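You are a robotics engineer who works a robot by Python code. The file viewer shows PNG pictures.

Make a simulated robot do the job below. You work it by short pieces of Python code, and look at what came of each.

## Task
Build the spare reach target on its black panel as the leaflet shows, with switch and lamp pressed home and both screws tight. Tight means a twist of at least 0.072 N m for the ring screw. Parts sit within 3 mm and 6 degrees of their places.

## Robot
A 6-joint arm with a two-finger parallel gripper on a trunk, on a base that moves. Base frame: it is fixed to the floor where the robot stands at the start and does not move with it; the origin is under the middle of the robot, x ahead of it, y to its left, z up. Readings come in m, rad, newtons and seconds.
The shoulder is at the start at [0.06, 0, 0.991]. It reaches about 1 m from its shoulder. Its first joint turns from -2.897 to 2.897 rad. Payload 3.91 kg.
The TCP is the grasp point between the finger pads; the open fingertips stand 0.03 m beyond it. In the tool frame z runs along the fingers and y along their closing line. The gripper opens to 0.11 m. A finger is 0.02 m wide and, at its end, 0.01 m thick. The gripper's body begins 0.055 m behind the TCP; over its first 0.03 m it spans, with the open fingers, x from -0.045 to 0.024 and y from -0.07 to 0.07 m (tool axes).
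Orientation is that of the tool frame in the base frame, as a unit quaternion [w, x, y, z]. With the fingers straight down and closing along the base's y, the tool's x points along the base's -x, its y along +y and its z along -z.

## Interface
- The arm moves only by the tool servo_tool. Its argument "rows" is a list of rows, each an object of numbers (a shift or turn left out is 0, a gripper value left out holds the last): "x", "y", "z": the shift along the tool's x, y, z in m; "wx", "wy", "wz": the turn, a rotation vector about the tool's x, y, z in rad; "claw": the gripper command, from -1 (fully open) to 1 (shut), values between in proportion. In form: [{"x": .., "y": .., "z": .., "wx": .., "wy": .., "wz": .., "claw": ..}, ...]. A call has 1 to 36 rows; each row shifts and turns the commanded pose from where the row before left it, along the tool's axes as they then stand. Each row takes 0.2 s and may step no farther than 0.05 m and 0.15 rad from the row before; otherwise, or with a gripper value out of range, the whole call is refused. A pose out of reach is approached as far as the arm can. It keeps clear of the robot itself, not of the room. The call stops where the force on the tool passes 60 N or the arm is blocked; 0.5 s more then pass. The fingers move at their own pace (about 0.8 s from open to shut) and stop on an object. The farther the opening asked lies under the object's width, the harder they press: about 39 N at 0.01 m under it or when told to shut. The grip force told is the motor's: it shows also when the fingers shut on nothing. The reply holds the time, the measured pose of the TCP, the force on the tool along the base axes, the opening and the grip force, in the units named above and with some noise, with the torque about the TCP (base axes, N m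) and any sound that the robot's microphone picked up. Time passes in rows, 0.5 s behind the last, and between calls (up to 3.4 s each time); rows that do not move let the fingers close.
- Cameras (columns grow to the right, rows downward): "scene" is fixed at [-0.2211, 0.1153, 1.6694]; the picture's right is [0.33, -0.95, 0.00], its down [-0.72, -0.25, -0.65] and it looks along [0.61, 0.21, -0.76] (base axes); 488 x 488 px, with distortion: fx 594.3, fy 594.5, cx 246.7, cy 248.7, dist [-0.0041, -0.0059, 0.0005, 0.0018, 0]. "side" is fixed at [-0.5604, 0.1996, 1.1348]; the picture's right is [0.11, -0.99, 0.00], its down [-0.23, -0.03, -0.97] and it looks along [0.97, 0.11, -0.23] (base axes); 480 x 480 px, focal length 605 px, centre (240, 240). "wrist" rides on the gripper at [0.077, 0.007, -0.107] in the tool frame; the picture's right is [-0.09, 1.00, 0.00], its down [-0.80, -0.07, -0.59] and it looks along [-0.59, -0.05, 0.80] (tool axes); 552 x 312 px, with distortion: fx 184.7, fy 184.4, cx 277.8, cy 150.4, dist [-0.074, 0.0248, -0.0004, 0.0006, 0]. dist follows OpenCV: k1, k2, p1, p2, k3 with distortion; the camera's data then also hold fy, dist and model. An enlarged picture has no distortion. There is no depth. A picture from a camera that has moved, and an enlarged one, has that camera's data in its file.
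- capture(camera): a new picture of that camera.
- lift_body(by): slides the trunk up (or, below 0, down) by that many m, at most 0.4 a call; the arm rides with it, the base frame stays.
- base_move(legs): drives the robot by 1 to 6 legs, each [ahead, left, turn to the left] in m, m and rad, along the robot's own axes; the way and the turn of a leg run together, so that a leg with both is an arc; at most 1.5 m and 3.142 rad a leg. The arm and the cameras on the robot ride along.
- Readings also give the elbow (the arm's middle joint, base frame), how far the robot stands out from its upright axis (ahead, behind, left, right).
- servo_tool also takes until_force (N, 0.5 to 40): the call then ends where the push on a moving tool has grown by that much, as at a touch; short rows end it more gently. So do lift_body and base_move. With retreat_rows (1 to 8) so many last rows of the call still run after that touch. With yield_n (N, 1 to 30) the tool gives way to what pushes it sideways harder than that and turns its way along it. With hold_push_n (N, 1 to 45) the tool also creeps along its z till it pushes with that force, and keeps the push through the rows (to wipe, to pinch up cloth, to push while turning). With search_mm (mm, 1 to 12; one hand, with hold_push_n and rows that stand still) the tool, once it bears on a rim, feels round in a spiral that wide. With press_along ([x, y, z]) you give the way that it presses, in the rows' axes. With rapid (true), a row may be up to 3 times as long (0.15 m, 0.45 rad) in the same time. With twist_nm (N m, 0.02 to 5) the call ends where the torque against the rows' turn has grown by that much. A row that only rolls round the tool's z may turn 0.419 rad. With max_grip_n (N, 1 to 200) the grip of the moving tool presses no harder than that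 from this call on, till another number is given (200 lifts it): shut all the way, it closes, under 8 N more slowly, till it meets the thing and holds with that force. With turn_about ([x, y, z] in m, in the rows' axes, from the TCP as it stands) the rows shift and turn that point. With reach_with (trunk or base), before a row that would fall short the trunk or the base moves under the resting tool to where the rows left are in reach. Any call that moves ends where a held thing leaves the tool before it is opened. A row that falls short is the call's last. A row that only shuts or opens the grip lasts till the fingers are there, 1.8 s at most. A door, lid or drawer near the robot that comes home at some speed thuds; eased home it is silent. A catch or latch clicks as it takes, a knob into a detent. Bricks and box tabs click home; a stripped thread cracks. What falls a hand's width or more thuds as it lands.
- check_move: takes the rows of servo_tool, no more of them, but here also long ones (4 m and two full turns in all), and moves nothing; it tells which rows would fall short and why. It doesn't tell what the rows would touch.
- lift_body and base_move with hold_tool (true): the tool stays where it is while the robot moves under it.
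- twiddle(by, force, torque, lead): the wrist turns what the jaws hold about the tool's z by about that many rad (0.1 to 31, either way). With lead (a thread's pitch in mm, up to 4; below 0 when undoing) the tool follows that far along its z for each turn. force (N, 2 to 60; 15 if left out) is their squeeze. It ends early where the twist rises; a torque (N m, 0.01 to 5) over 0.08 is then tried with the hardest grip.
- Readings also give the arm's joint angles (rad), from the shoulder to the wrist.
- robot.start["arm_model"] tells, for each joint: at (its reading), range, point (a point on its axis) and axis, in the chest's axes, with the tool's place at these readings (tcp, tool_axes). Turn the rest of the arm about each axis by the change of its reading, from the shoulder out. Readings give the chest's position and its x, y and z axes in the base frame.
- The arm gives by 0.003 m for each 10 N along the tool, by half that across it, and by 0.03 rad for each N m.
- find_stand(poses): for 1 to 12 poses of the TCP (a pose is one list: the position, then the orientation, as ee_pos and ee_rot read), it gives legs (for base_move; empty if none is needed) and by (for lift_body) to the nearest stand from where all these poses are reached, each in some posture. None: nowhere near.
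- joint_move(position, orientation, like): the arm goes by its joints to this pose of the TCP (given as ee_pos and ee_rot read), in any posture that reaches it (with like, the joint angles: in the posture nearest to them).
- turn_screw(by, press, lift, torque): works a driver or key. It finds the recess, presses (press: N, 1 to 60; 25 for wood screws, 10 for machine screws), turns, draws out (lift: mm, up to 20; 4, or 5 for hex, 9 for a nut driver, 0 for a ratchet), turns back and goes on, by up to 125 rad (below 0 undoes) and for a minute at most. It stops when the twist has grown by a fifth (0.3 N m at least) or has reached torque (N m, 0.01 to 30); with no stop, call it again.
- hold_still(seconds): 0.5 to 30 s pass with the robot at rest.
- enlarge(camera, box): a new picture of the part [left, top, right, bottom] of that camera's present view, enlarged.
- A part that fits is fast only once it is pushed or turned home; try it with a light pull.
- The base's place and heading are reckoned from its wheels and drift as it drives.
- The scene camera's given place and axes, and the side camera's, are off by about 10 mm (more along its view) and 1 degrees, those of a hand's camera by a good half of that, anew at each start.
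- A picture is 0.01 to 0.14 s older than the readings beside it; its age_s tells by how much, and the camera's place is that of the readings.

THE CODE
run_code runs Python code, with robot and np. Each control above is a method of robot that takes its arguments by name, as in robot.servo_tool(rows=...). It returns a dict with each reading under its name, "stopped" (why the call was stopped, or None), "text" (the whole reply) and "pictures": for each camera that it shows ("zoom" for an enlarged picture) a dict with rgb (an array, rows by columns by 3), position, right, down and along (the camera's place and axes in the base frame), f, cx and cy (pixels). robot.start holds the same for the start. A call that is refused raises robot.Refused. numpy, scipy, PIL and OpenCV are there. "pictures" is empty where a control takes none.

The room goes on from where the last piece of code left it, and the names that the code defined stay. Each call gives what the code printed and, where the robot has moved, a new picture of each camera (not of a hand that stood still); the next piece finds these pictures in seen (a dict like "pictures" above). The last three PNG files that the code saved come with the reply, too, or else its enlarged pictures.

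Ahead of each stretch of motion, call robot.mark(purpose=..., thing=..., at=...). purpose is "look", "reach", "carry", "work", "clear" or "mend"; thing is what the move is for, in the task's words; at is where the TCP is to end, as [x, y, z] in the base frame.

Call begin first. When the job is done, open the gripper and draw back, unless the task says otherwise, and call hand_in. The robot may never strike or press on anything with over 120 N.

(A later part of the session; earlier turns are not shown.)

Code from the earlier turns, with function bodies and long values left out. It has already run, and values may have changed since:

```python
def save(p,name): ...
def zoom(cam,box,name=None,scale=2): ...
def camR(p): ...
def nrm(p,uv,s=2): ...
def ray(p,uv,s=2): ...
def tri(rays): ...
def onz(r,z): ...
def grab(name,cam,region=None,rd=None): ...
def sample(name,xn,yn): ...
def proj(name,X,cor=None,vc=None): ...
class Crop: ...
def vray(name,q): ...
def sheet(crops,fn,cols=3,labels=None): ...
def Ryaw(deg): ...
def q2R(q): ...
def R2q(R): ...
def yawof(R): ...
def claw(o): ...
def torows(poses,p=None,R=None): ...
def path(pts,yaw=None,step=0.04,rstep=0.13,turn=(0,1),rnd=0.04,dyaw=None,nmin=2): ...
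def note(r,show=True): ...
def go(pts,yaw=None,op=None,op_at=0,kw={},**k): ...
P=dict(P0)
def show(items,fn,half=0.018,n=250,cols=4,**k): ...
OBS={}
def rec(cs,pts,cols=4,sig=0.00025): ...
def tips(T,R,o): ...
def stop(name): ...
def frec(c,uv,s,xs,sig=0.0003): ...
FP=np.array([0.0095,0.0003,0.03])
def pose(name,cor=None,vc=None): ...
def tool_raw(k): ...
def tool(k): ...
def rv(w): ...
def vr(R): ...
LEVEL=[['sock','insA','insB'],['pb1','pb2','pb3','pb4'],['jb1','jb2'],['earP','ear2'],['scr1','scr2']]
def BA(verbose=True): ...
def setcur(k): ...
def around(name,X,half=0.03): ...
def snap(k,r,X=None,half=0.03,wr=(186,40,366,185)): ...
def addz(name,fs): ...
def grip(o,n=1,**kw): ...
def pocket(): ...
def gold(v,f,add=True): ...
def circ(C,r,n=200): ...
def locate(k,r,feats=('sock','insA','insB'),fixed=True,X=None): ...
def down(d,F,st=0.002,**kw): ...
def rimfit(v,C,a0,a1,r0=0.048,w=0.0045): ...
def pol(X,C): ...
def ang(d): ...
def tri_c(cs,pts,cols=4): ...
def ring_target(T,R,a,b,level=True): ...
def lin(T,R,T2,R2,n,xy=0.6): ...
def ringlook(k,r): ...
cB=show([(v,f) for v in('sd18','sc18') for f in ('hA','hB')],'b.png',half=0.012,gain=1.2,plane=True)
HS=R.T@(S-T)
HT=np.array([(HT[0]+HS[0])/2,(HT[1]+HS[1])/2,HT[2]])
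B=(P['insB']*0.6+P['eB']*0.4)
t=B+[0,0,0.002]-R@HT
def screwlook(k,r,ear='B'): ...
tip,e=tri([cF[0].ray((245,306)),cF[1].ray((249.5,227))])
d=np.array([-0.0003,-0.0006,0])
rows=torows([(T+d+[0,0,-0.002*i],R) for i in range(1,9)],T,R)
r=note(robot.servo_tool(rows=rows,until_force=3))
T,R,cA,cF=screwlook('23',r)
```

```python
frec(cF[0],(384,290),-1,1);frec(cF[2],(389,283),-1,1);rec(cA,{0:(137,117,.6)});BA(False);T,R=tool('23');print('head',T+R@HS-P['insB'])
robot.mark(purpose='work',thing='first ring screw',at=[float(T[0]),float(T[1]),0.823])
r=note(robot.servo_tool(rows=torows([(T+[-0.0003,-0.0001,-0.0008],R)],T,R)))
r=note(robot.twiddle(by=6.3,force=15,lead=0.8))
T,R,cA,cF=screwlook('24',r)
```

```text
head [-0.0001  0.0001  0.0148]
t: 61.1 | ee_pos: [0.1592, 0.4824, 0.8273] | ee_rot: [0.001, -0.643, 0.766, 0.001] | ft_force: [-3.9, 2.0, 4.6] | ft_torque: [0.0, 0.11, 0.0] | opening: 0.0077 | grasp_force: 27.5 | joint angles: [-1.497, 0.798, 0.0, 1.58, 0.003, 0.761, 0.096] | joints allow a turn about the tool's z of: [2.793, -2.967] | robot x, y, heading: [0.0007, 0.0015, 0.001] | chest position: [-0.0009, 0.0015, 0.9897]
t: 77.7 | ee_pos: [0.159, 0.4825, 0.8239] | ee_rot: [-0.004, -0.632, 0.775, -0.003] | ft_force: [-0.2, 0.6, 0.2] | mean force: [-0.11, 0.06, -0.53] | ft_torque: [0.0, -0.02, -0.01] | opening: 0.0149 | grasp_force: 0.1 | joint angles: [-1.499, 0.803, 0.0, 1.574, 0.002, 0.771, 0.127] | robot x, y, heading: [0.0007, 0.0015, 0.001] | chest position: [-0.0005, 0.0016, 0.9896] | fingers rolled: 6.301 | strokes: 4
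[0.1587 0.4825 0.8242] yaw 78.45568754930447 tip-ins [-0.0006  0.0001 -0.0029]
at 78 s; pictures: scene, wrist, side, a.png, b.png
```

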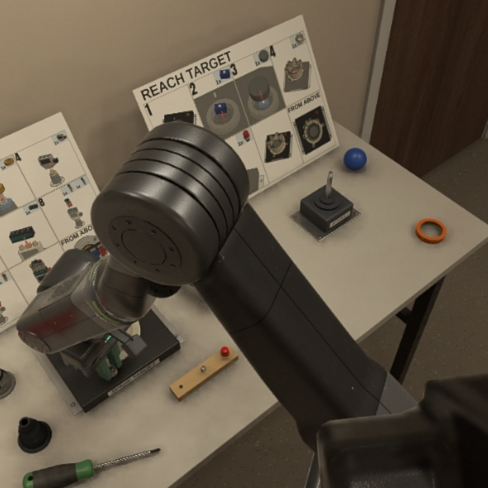

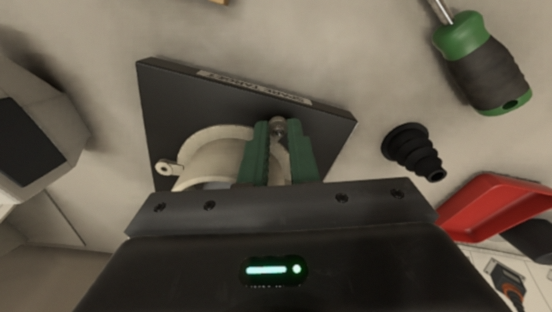

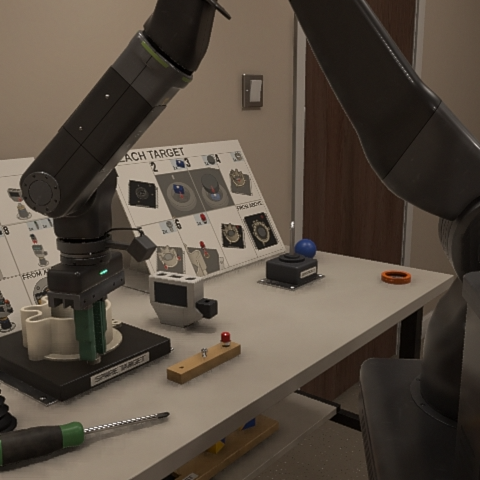

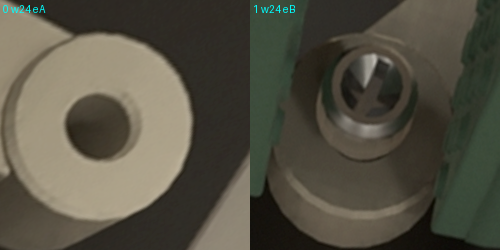

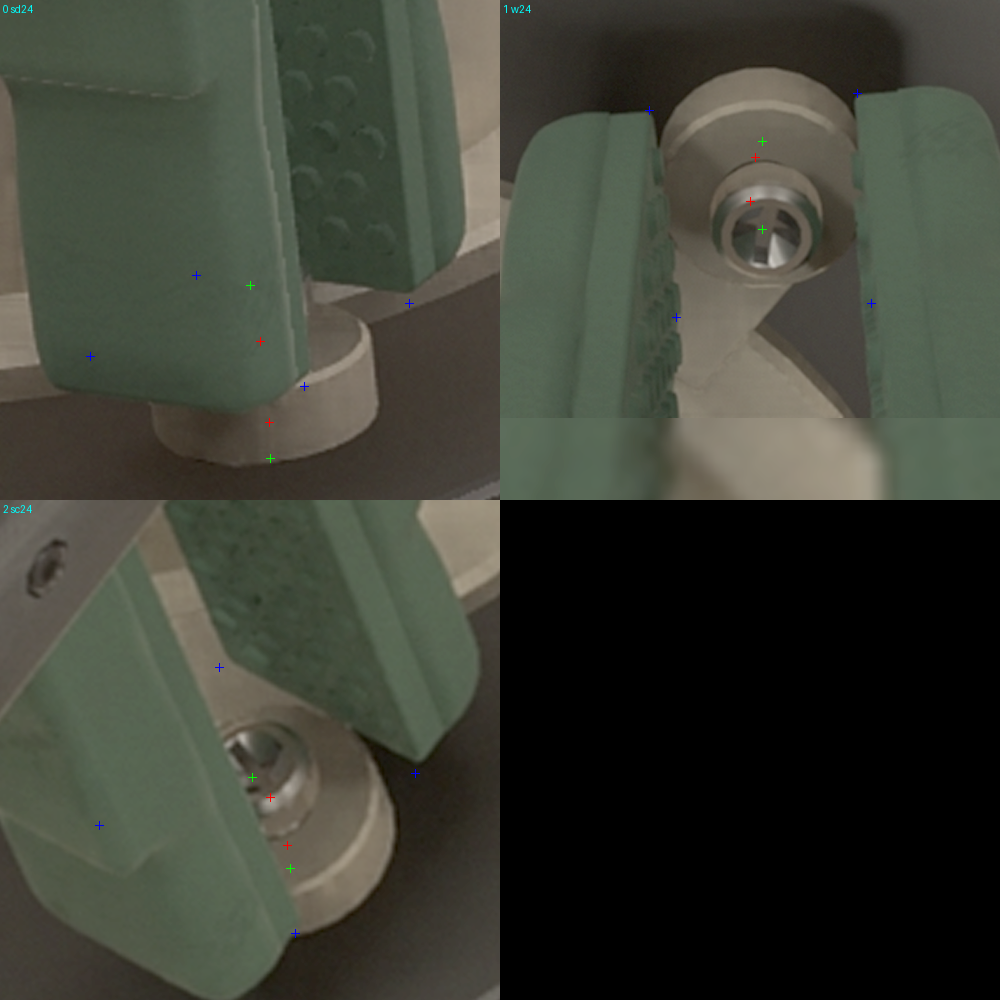

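```python
frec(cF[0],(414,291),-1,1);frec(cF[2],(417,263),-1,1);frec(cF[1],(150,112),-1,1);frec(cF[1],(355,96),1,1)
BA(False);T,R=tool('24');print(T,'tips over ear',T+R@[0,0,.03]-P['insB']-[0,0,.0069],R[:2,2])
def onaxis(rayy,X):
    Y,e=tri([rayy,(X,np.array([0,0,1.]))]);return Y[2]-X[2],2*e[0]
print(onaxis(cF[1].ray((267,237)),P['insB']),onaxis(cF[2].ray((267,259)),P['insB']))
cs=[Crop(v,P['insB']+[0,0,.0140],0.0125,500,True,gain=1.5).dots(circ(P['insB']+[0,0,.0140],.0036)).dots(circ(P['insB']+[0,0,.0069],.0087),(255,0,0)) for v in ('sc24','w24','sd24','sc22')];sheet(cs,'a.png',2)
```

```text
[0.1591 0.4823 0.8246] tips over ear [-0.0001  0.0003  0.0021] [-0.0027 -0.0087]
(np.float64(0.013947043960396144), np.float64(0.00037812731672210126)) (np.float64(0.013583074050233956), np.float64(0.0011476108791100084))
at 78 s; pictures: a.png
```

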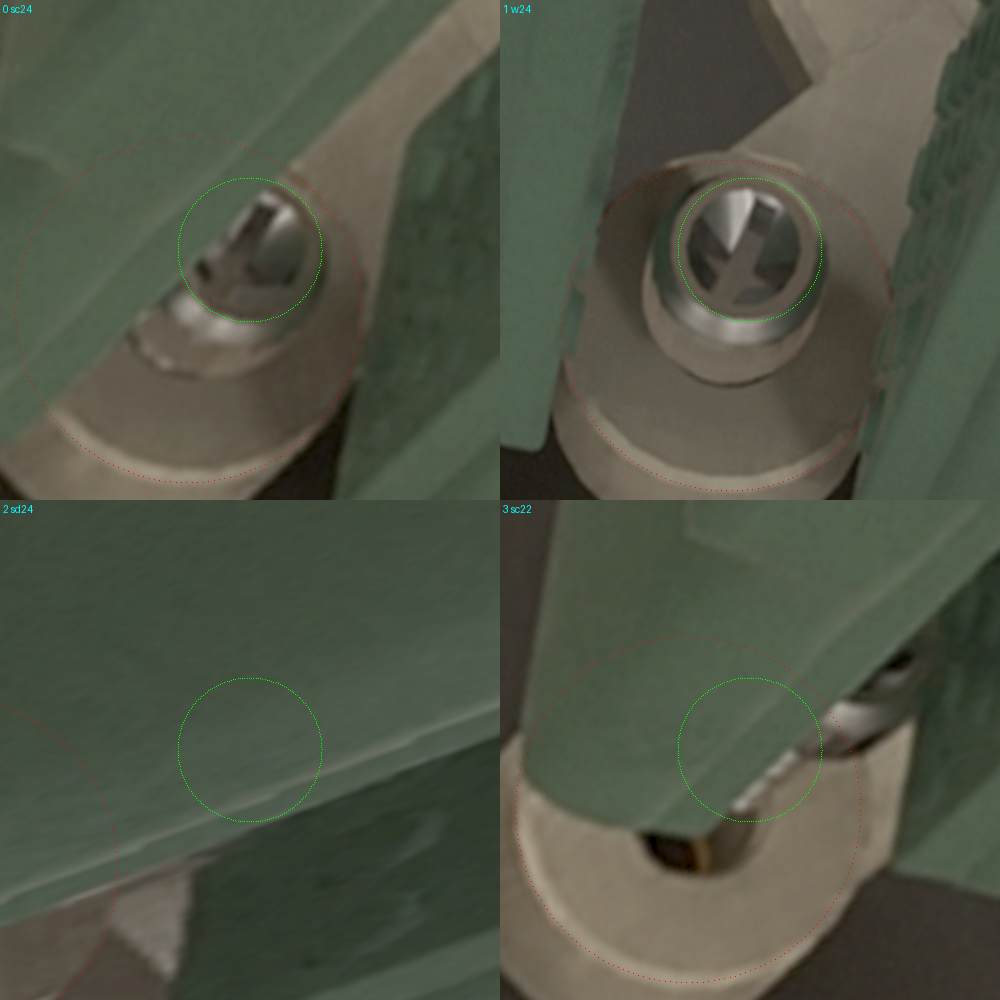

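```python
print(onz(cA[0].ray((104,126)),P['insA'][2]+.0069)-P['insA'])
grab('sd24','side',(75,290,155,370));grab('sc24','scene',(95,270,177,352))
cs=[Crop(v,P['insA']+[0,0,.0069],0.0125,330,True,gain=1.5).dots(circ(P['insA']+[0,0,.0069],.0036)).dots(circ(P['insA']+[0,0,.0069],.0087),(255,0,0)) for v in ('sc24','w24','sd24')];sheet(cs,'a.png',3)
```

```text
[-0.0001  0.0001  0.0069]
at 78 s; pictures: a.png
```

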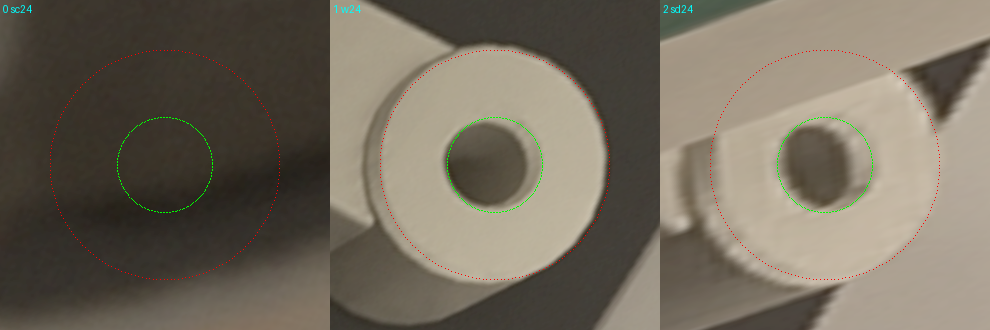

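```python
r=note(robot.twiddle(by=18.8,force=15,lead=0.25,torque=0.12))
P['eA2']=P['insA']+[0,0,.0069]
T,R,cA,cF=screwlook('25',r)
```

```text
t: 120.7 | ee_pos: [0.1583, 0.4814, 0.8232] | ee_rot: [-0.003, -0.644, 0.765, -0.005] | ft_force: [0.2, -1.0, 0.3] | mean force: [-0.88, 0.02, -1.18] | ft_torque: [0.01, 0.01, 0.05] | opening: 0.0149 | grasp_force: 0.0 | joint angles: [-1.501, 0.805, 0.0, 1.576, -0.003, 0.771, 0.103] | robot x, y, heading: [0.0007, 0.0015, 0.001] | chest position: [-0.0005, 0.0016, 0.9896] | fingers rolled: 18.797 | strokes: 8
[0.1591 0.4813 0.8236] yaw 80.20021868809843 tip-ins [ 0.     -0.0013 -0.0033]
at 121 s; pictures: scene, wrist, side, a.png, b.png
```

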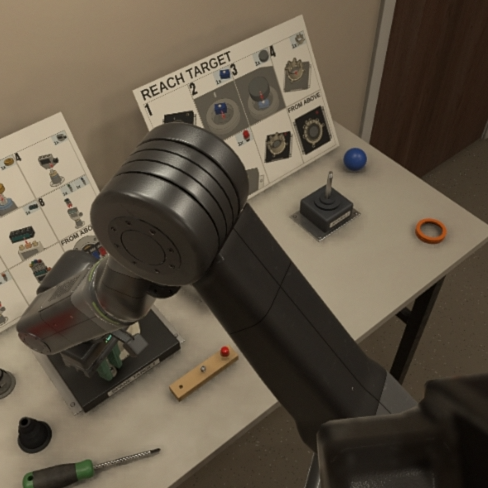

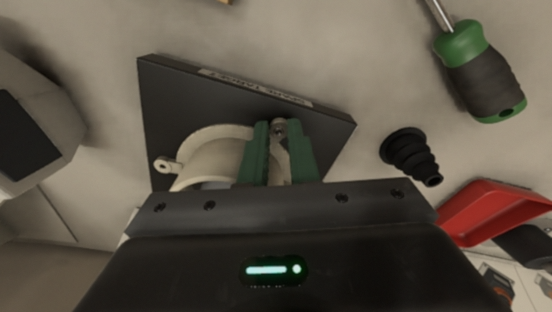

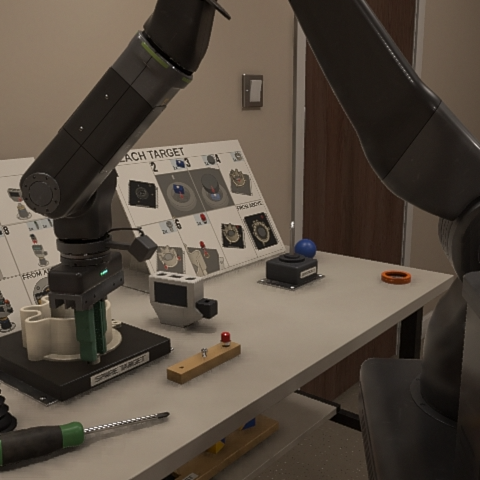

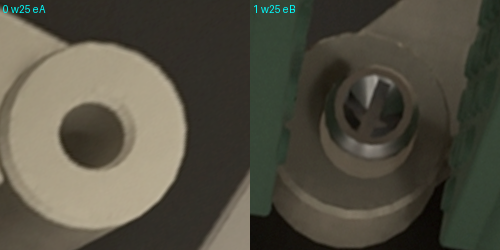

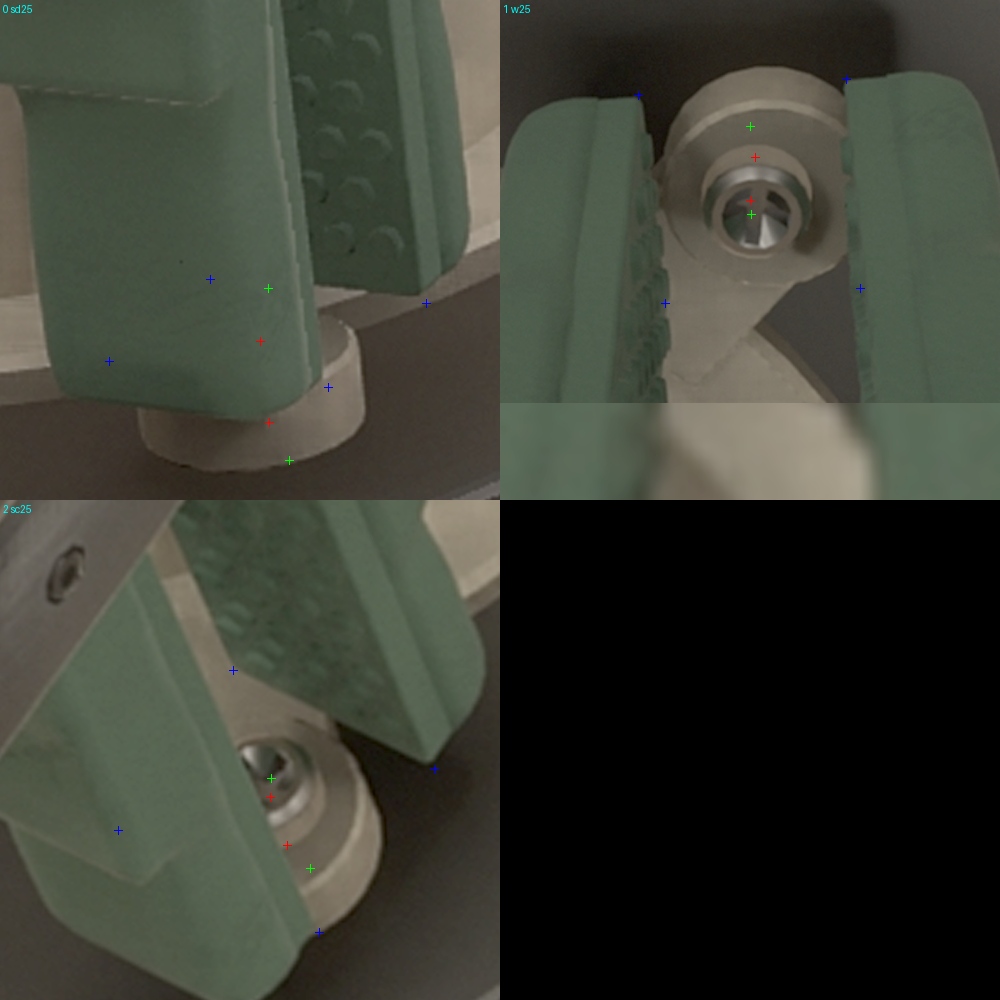

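```python
frec(cF[0],(420,296),-1,1);frec(cF[2],(428,264),-1,1);frec(cF[1],(139,97),-1,1);frec(cF[1],(345,80),1,1)
BA(False);T,R=tool('25');print(T,'tips over ear',T+R@[0,0,.03]-P['insB']-[0,0,.0069],R[:2,2])
print(onaxis(cF[1].ray((256,217)),P['insB']),onaxis(cF[2].ray((264,267)),P['insB']))
grab('sd25','side',(75,290,155,370))
cs=[Crop(v,P[f]+[0,0,.0069],0.0125,330,True,gain=1.5).dots(circ(P[f]+[0,0,.0069 if f=='insA' else .0115],.0036)).dots(circ(P[f]+[0,0,.0069],.0087),(255,0,0)) for f in('insA','insB') for v in ('sc25','w25','sd25')];sheet(cs,'a.png',3)
grab('sd25','side',(15,270,135,370))
sheet([Crop(v,[0.19,0.51,0.81],0.07,700,gain=1.6) for v in('sd25','sd18')],'b.png',2)
```

```text
[0.1592 0.4815 0.8239] tips over ear [ 0.0002 -0.0005  0.0014] [ 0.0016 -0.0117]
(np.float64(0.011197811781920253), np.float64(2.3220771813380207e-05)) (np.float64(0.012635929261652357), np.float64(0.0006733467239104074))
at 121 s; pictures: a.png, b.png
```

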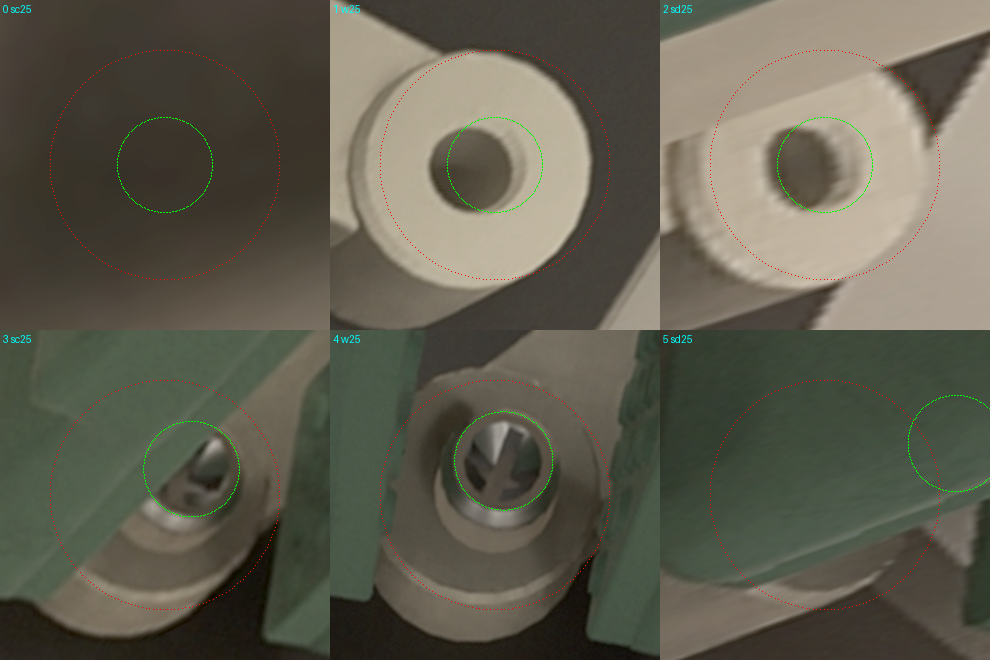

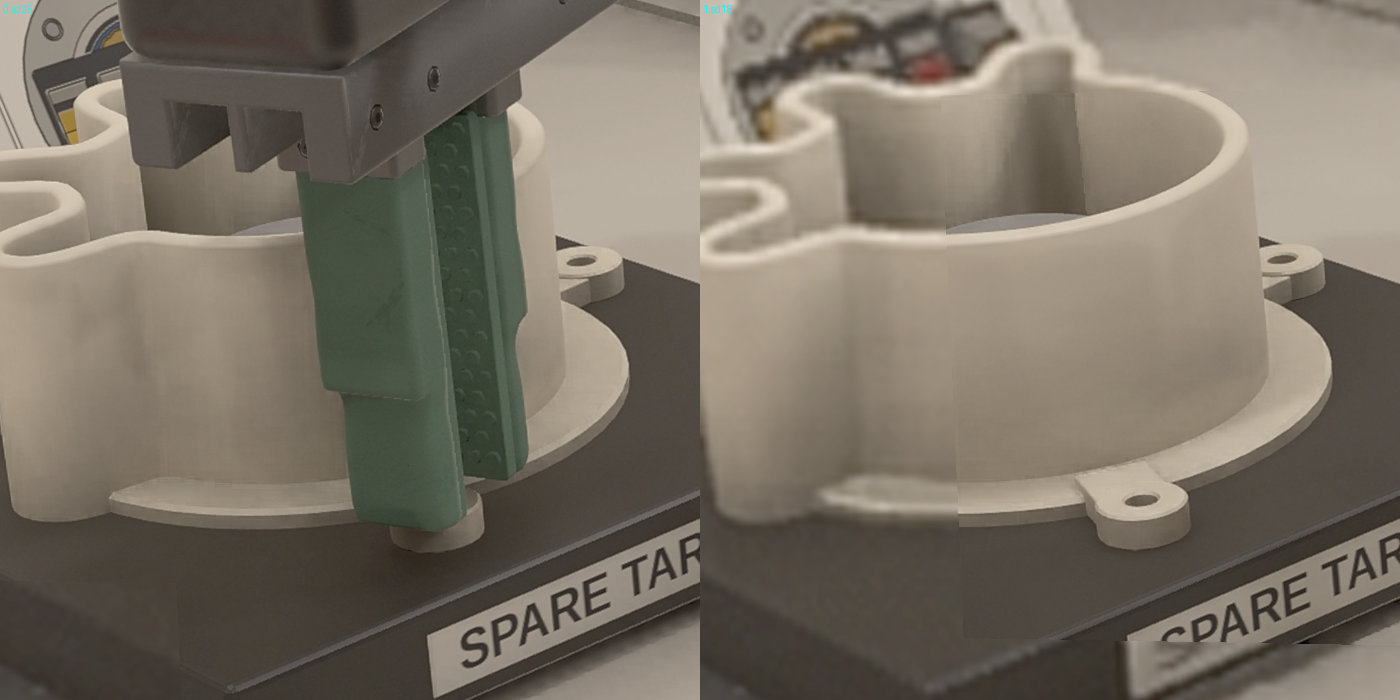

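```python
setcur('25');S=P['scr2'].copy();YA=152
robot.mark(purpose='reach',thing='second ring screw',at=[float(S[0]),float(S[1]),0.8125])
r=go([[T[0]-0.001,T[1]-0.001,0.862],[S[0],S[1],0.862],[S[0],S[1],0.825]],YA,op=0.024,op_at=5,turn=(.28,.92),rnd=0.025,step=0.03,rstep=0.145)
snap('26',r,wr=(232,98,324,150))
ok=addz('w26',['scr2','tip','pb2','jb1','jb2']);print(ok)
cA=show([('w26',f) for f in ok],'a.png',half=0.012,gain=1.2,plane=True)
T,R=tool('26');print(T)
cF=[Crop(v,S+[0,0,0.005],0.025,500,gain=1.6).cross(tips(T,R,r['opening']+2*FP[1]),(255,0,0)).cross(S) for v in ('sd26','w26','sc26')];sheet(cF,'b.png',2)
```

```text
t: 124.2 | ee_pos: [0.2164, 0.3396, 0.8242] | ee_rot: [0.001, 0.97, -0.243, 0.0] | ft_force: [0.7, 0.1, -0.3] | ft_torque: [0.03, -0.03, 0.03] | opening: 0.0238 | grasp_force: 0.0 | joint angles: [-1.316, 0.654, 0.0, 1.936, 0.002, 0.553, -1.339] | joints allow a turn about the tool's z of: [4.363, -1.571] | robot x, y, heading: [0.0007, 0.0015, 0.001] | chest position: [-0.0002, 0.0013, 0.9896]
rows 16 cmd [0.2145 0.3413 0.825 ] err mm [ 1.8765 -1.7425 -0.8   ] rot err [-0.0019  0.0005 -0.0022]
['scr2', 'pb2']
[0.2154 0.3408 0.8239]
at 124 s; pictures: scene, wrist, side, a.png, b.png
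```

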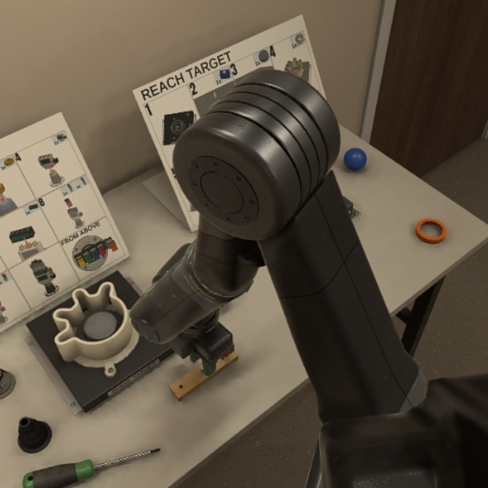

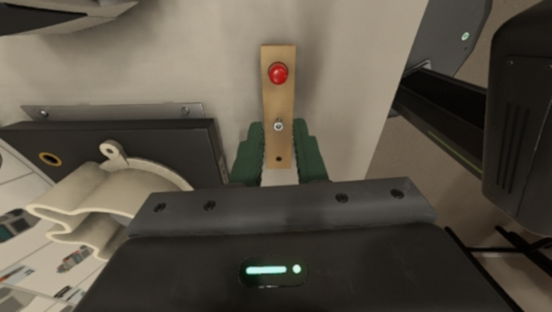

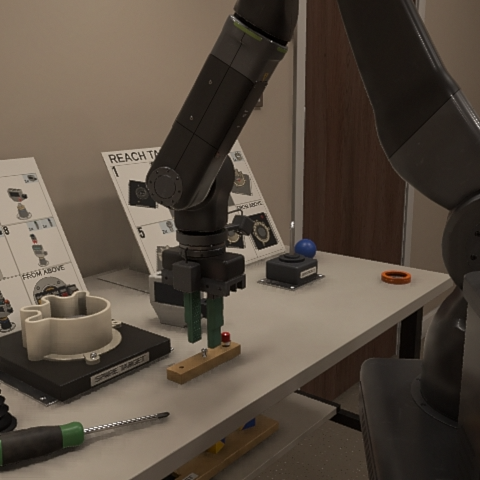

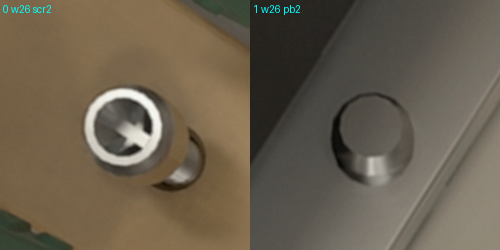

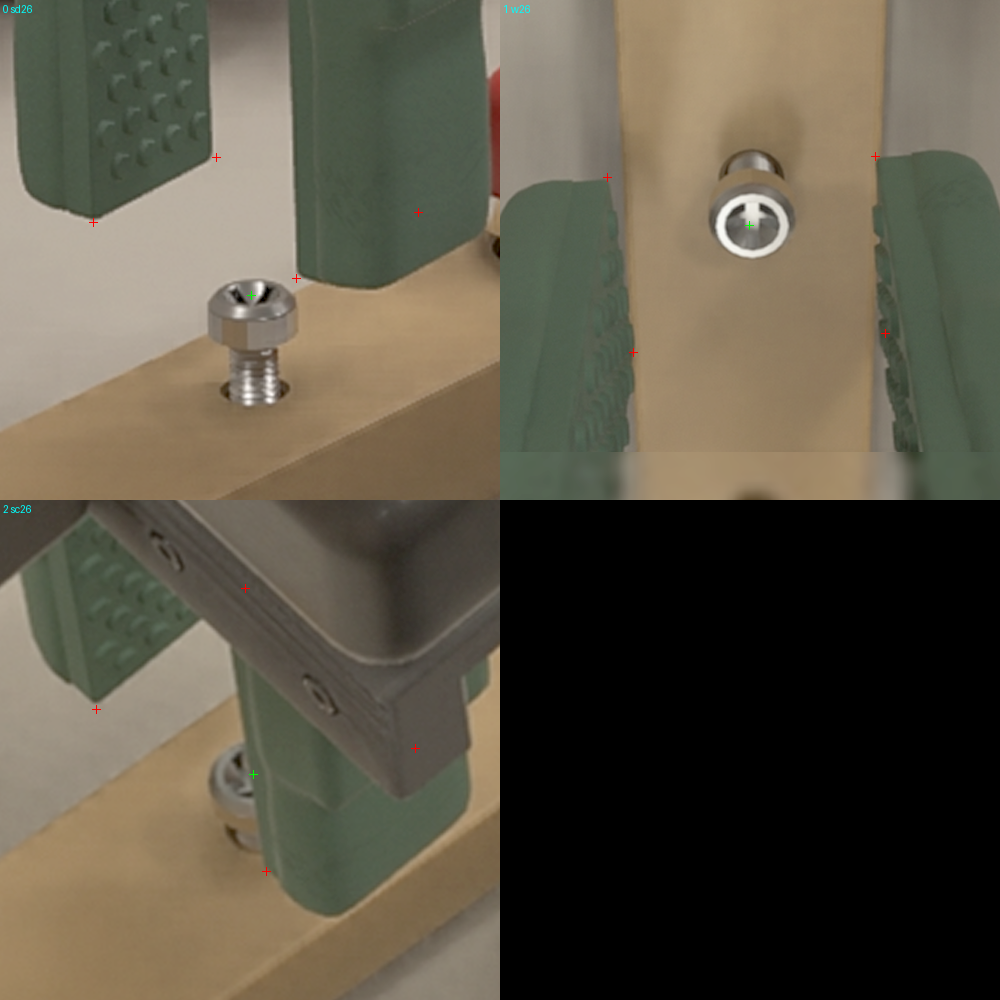

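```python
rec(cA,{0:(123,126.5,.5),1:(371,125,.6)});frec(cF[0],(93,218),-1,-1);frec(cF[0],(212,158),-1,1);frec(cF[2],(96,204),-1,-1);frec(cF[0],(297,274),1,-1,.0005)
addz('w26',['sock']);gold('w26','sock');BA(False)
T,R=tool('26');S=P['scr2'].copy();print(T,S,R[:2,2])
r=note(robot.servo_tool(rows=lin(T,R,np.array([S[0],S[1],S[2]+0.026]),R,4),until_force=3))
snap('27',r,wr=(232,105,324,157));addz('w27',['sock','pb2']);gold('w27','sock');BA(False)
T,R=tool('27');print(T,R.T@(S-T))
cF=[Crop(v,S,0.02,500,gain=1.6).cross(tips(T,R,r['opening']+2*FP[1]),(255,0,0)).cross(S) for v in ('sd27','w27')];sheet(cF,'b.png',2)
```

```text
w26 sock [-0.9  0.8 91.4] 1.0 True
[0.2156 0.341  0.824 ] [0.2145 0.3413 0.7857] [-0.001  -0.0015]
t: 125.5 | ee_pos: [0.2154, 0.342, 0.8117] | ee_rot: [0.001, 0.97, -0.243, 0.0] | ft_force: [-0.1, -0.1, -0.1] | ft_torque: [0.01, -0.01, -0.03] | opening: 0.0238 | grasp_force: 0.1 | joint angles: [-1.319, 0.686, 0.0, 1.937, 0.002, 0.517, -1.333] | joints allow a turn about the tool's z of: [4.363, -1.571] | robot x, y, heading: [0.0007, 0.0015, 0.001] | chest position: [0.0006, 0.0016, 0.9919]
w27 sock [ 3.1 -5.7 91.4] 1.0 True
[0.2148 0.3417 0.8115] [-0.0001  0.0004  0.0259]
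at 125 s; pictures: scene, wrist, side, b.png
```

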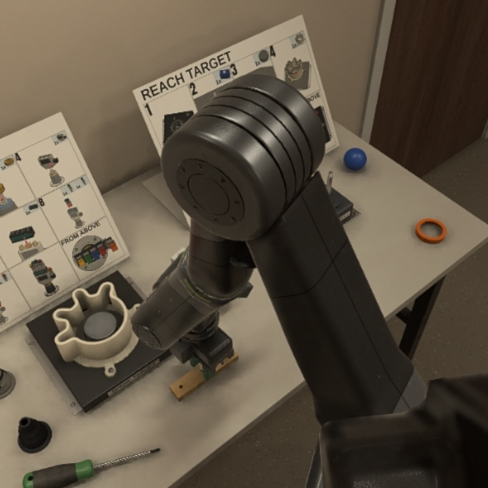

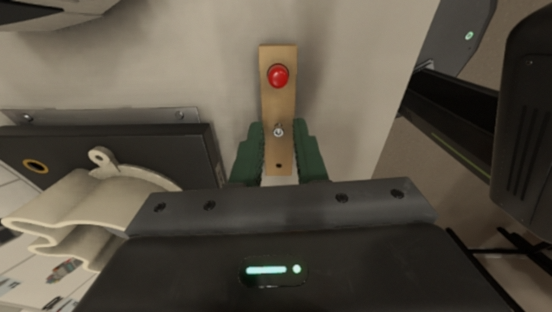

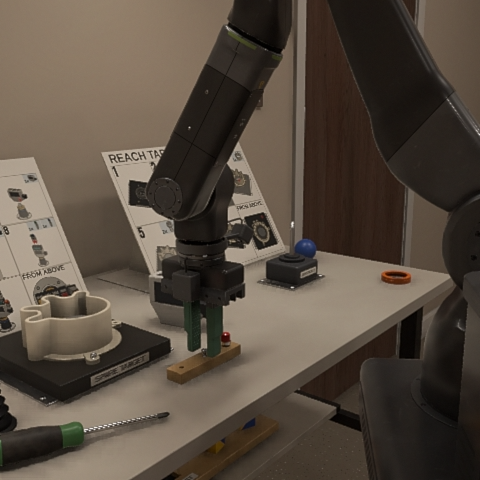

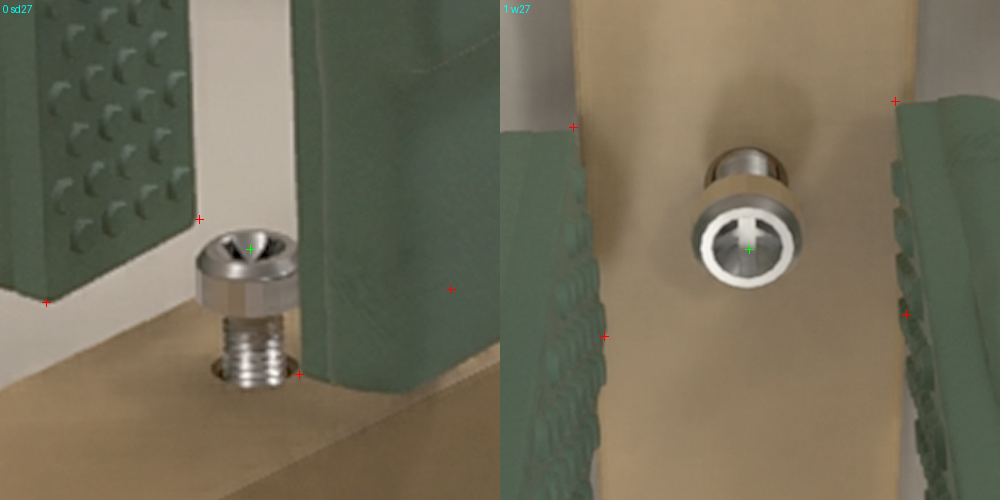

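```python
r=grip(0,max_grip_n=25)
if 0.006<r['opening']<0.01:
    HS=np.array([0.0001,0,0.0259]);HT=HS+[0,0,0.015]
    A=P['insA']+[-0.001,-0.0003,0];tgt=A-Ryaw(YA)@HS;tgt[2]=0.839
    setcur('27')
    robot.mark(purpose='carry',thing='second ring screw',at=[float(tgt[0]),float(tgt[1]),0.827])
    r=go([[T[0],T[1],0.86],[tgt[0],tgt[1],0.86],tgt],YA,rnd=0.022,step=0.028)
def lookS(k,r,e='A',hz=None):
    I=P['ins'+e];B=I+[0,0,.0069];snap(k,r,X=B+[0,0,0.01],wr=(232,98,324,150))
    if e=='A':
        if addz('w'+k,['sock']): gold('w'+k,'sock')
        BA(False)
    T,R=tool(k);print(T,'yaw',yawof(R),'tilt',R[:2,2],'tip-ins',T+R@HT-I,'fingertips over ear',T+R@[0,0,.03]-B)
    cF=[Crop(v+k,B+[0,0,0.006],0.02,500,gain=1.6).cross([T+R@HS,T+R@HT]).cross([I,B],(255,0,0)).cross(tips(T,R,r['opening']+2*FP[1]),(0,0,255)) for v in ('sd','w','sc')]
    c=Crop('w'+k,B,0.0125,500,True,gain=1.5).dots(circ(B,.0087),(255,0,0)).dots(circ(B if hz is None else I+[0,0,hz],.0036));cF.append(c)
    sheet(cF,'b.png',2);return T,R,cF
T,R,cF=lookS('28',r)
```

```text
t: 126.6 | ee_pos: [0.2149, 0.3421, 0.8121] | ee_rot: [-0.001, 0.97, -0.242, 0.001] | ft_force: [0.4, 0.6, 0.2] | mean force: [0.11, -0.18, -0.09] | ft_torque: [-0.01, 0.03, 0.01] | opening: 0.0081 | grasp_force: 26.7 | joint angles: [-1.323, 0.684, 0.0, 1.943, -0.003, 0.51, -1.326] | joints allow a turn about the tool's z of: [4.363, -1.571] | robot x, y, heading: [0.0007, 0.0015, 0.001] | chest position: [0.0005, 0.0016, 0.9919]
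t: 129.1 | ee_pos: [0.2851, 0.4933, 0.84] | ee_rot: [-0.001, 0.97, -0.242, 0.001] | ft_force: [-0.1, 0.0, 0.5] | ft_torque: [-0.02, -0.03, 0.04] | opening: 0.008 | grasp_force: 26.7 | joint angles: [-1.265, 0.848, 0.0, 1.408, -0.002, 0.88, -1.388] | joints allow a turn about the tool's z of: [4.363, -1.571] | robot x, y, heading: [0.0007, 0.0015, 0.001] | chest position: [0.0008, 0.0021, 0.9919]
rows 10 cmd [0.2858 0.4927 0.839 ] err mm [-0.7453  0.6468  1.    ] rot err [ 0.0015 -0.0024 -0.0003]
w28 sock [ 4.  -3.  91.3] 1.0 True
[0.2846 0.4942 0.8399] yaw 151.9987925493387 tilt [0.003  0.0023] tip-ins [-0.0021  0.0013  0.0135] fingertips over ear [-0.0022  0.0013  0.0175]
at 129 s; pictures: scene, wrist, side, b.png
```

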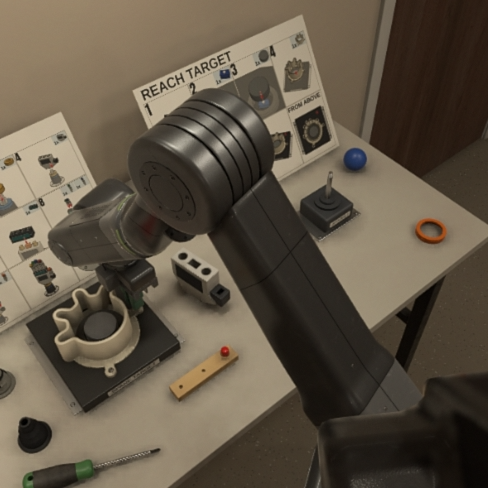

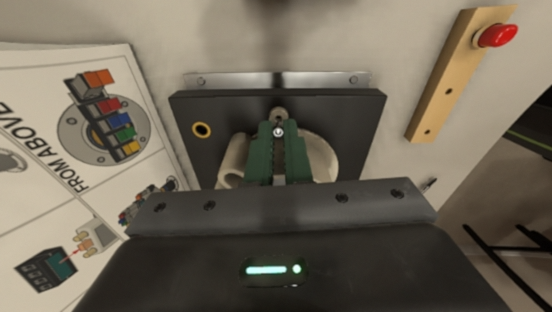

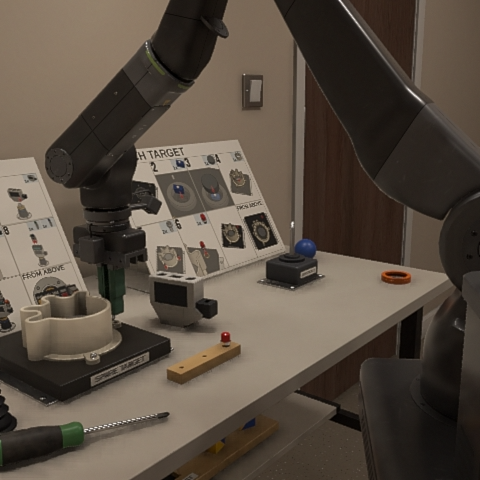

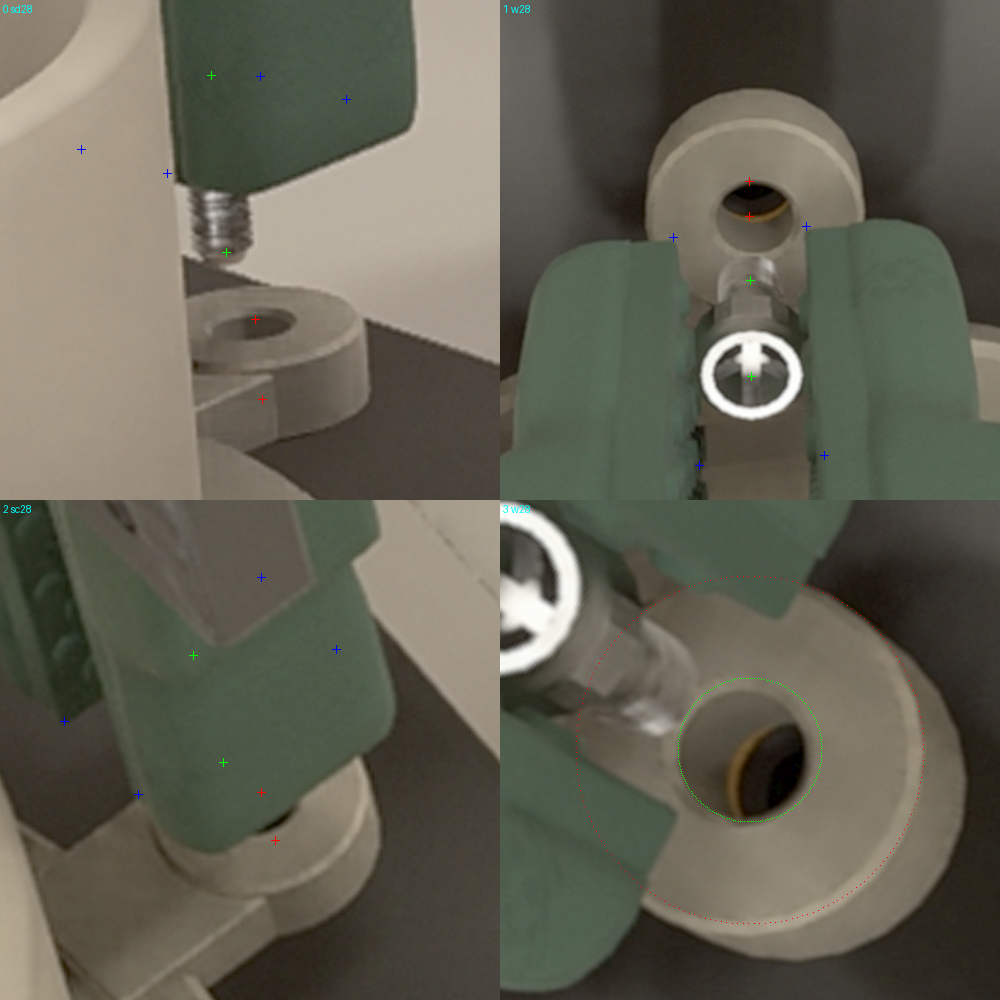

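```python
ok=addz('w28',['pb1','pb2']);cA=show([('w28',f) for f in ok],'a.png',half=0.008,gain=1.2,plane=True)
tip,e=tri([cF[0].ray((222,253)),cF[1].ray((248,281))]);ear,e2=tri([cF[0].ray((252,324)),cF[1].ray((254.5,220))]);print(tip-P['insA'],e,ear-P['insA'],e2,R.T@(tip-T))
```

```text
[-0.0021  0.0016  0.0134] [np.float64(6.364978953790747e-05), np.float64(6.364978953790452e-05)] [-0.0006  0.      0.0068] [np.float64(0.0001344483549509895), np.float64(0.0001344483549509992)] [-0.     -0.0003  0.041 ]
at 129 s; pictures: a.png
```

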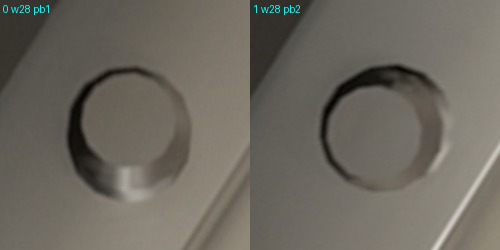

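```python
rec(cA,{0:(128,120,.5),1:(374,132,.5)});BA(False);T,R=tool('28')
tip,e=tri([cF[0].ray((222,253)),cF[1].ray((248,281))]);ear,e2=tri([cF[0].ray((252,324)),cF[1].ray((254.5,220))]);print(tip-P['insA'],e,ear-P['insA'],e2,R.T@(tip-T))
HT=R.T@(tip-T);EA=ear.copy()
A=ear*0.65+P['insA']*0.35;A[2]=ear[2]+0.002
r=note(robot.servo_tool(rows=lin(T,R,T+A-tip,R,3,xy=.67),until_force=2))
T,R,cF=lookS('29',r)
```

```text
[-0.0021  0.0016  0.0134] [np.float64(1.1727557822296051e-05), np.float64(1.172755782226165e-05)] [-0.0006  0.0001  0.0068] [np.float64(7.862547912822603e-05), np.float64(7.862547912818728e-05)] [ 0.0001 -0.0002  0.0408]
t: 129.9 | ee_pos: [0.2867, 0.4932, 0.8353] | ee_rot: [-0.001, 0.97, -0.242, 0.001] | ft_force: [0.4, 0.1, -0.5] | ft_torque: [0.01, 0.0, 0.0] | opening: 0.008 | grasp_force: 26.6 | joint angles: [-1.26, 0.852, 0.0, 1.414, -0.002, 0.871, -1.393] | joints allow a turn about the tool's z of: [4.363, -1.571] | robot x, y, heading: [0.0007, 0.0015, 0.001] | chest position: [0.0008, 0.0021, 0.9919]
w29 sock [-0.4  2.  90.5] 1.0 True
[0.2868 0.4929 0.8354] yaw 151.96922780141202 tilt [0.0017 0.0023] tip-ins [0.0002 0.0002 0.0091] fingertips over ear [-0.0001  0.      0.0129]
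at 130 s; pictures: scene, wrist, side, b.png
```

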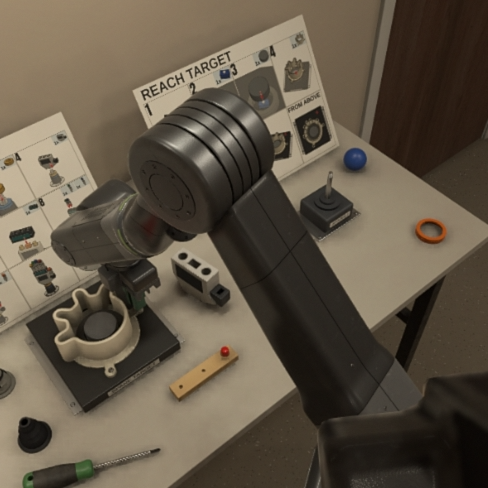

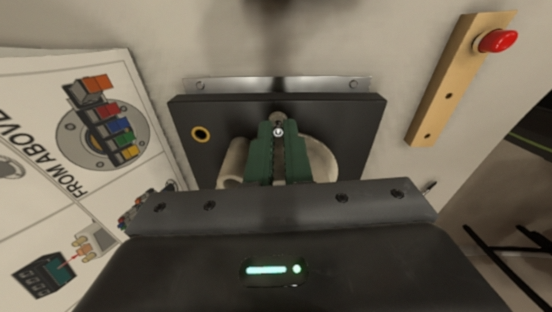

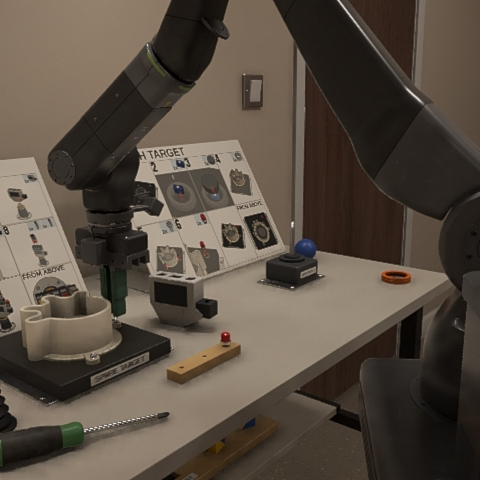

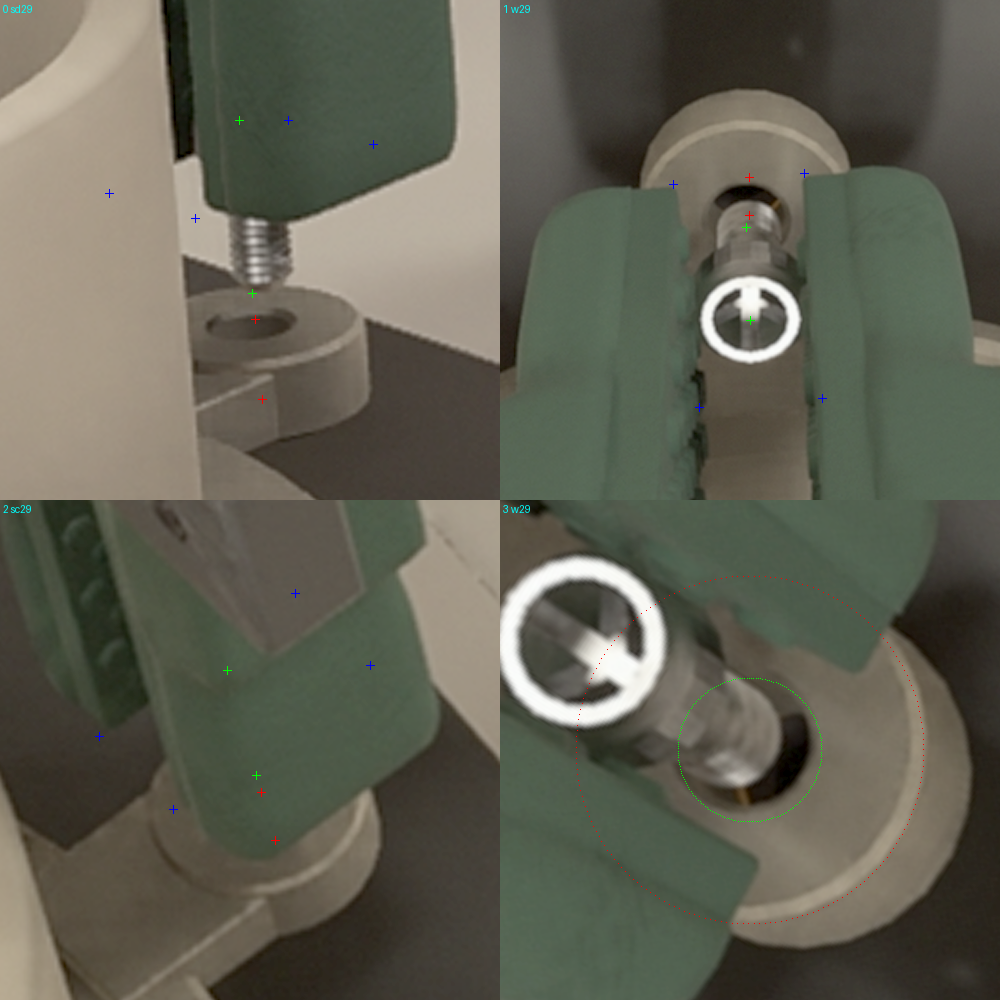

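```python
P['eA3']=EA.copy()
cF28=[Crop(v+'28',P['insA']+[0,0,.0129],0.02,500,gain=1.6) for v in('sd','w')]
OBS[('sd29','eA3')]=(cF[0].nr((252,324)),0.00015);OBS[('w29','eA3')]=(cF[1].nr((246,222)),0.00015)
OBS[('w28','eA3')]=(proj('w28',EA),0.00015)
frec(cF[2],(107,228),-1,-1,0.0002)
ok=addz('w29',['pb1','pb2']);BA(False);T,R=tool('29')
cA=show([('w29',f) for f in ok],'a.png',half=0.008,gain=1.2,plane=True)
tip,e=tri([cF[0].ray((262,280)),cF[1].ray((247,227))]);print(tip-P['insA'],e,T+R@HT-P['insA'],P['eA3']-P['insA'])
```

```text
[ 0.0006 -0.0005  0.0101] [np.float64(9.327160830943266e-05), np.float64(9.327160830954611e-05)] [ 0.0003 -0.0002  0.0096] [-0.0005  0.0003  0.0068]
at 130 s; pictures: a.png
```

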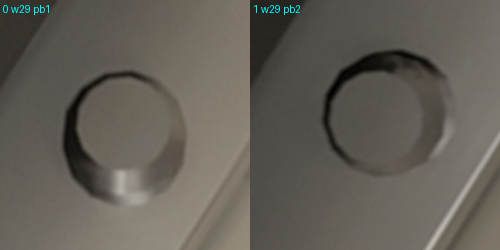

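```python
rec(cA,{0:(123,123,.5),1:(377,117,.5)})
d=np.array([-0.0007,0.0005,0])
rows=torows([(T+d+[0,0,-z],R) for z in (0.0008,0.002,0.004,0.006,0.008,0.010,0.012,0.014,0.015)],T,R)
r=note(robot.servo_tool(rows=rows,until_force=3))
T,R,cF=lookS('30',r,hz=0.0148)
ok=addz('w30',['pb1','pb2']);cA=show([('w30',f) for f in ok],'a.png',half=0.008,gain=1.2,plane=True)
```

```text
t: 131.8 | ee_pos: [0.2855, 0.4915, 0.8285] | ee_rot: [-0.004, 0.97, -0.243, 0.002] | ft_force: [1.9, 0.8, 0.1] | ft_torque: [0.02, -0.04, 0.0] | opening: 0.0081 | grasp_force: 27.0 | joint angles: [-1.262, 0.866, 0.0, 1.419, -0.003, 0.848, -1.389] | joints allow a turn about the tool's z of: [4.363, -1.571] | robot x, y, heading: [0.0007, 0.0015, 0.001] | chest position: [-0.0004, 0.0015, 0.9913] | stopped in row 7: the force on the tool changed by as much as was asked; the commanded pose now lies on the row's line, as far along as the tool got
w30 sock [-10.    1.2  91.4] 1.0 True
[0.2859 0.4925 0.8278] yaw 151.9344930069195 tilt [0.0047 0.0056] tip-ins [-0.0007 -0.0001  0.0016] fingertips over ear [-0.0009 -0.0003  0.0054]
at 132 s; pictures: scene, wrist, side, b.png, a.png
```

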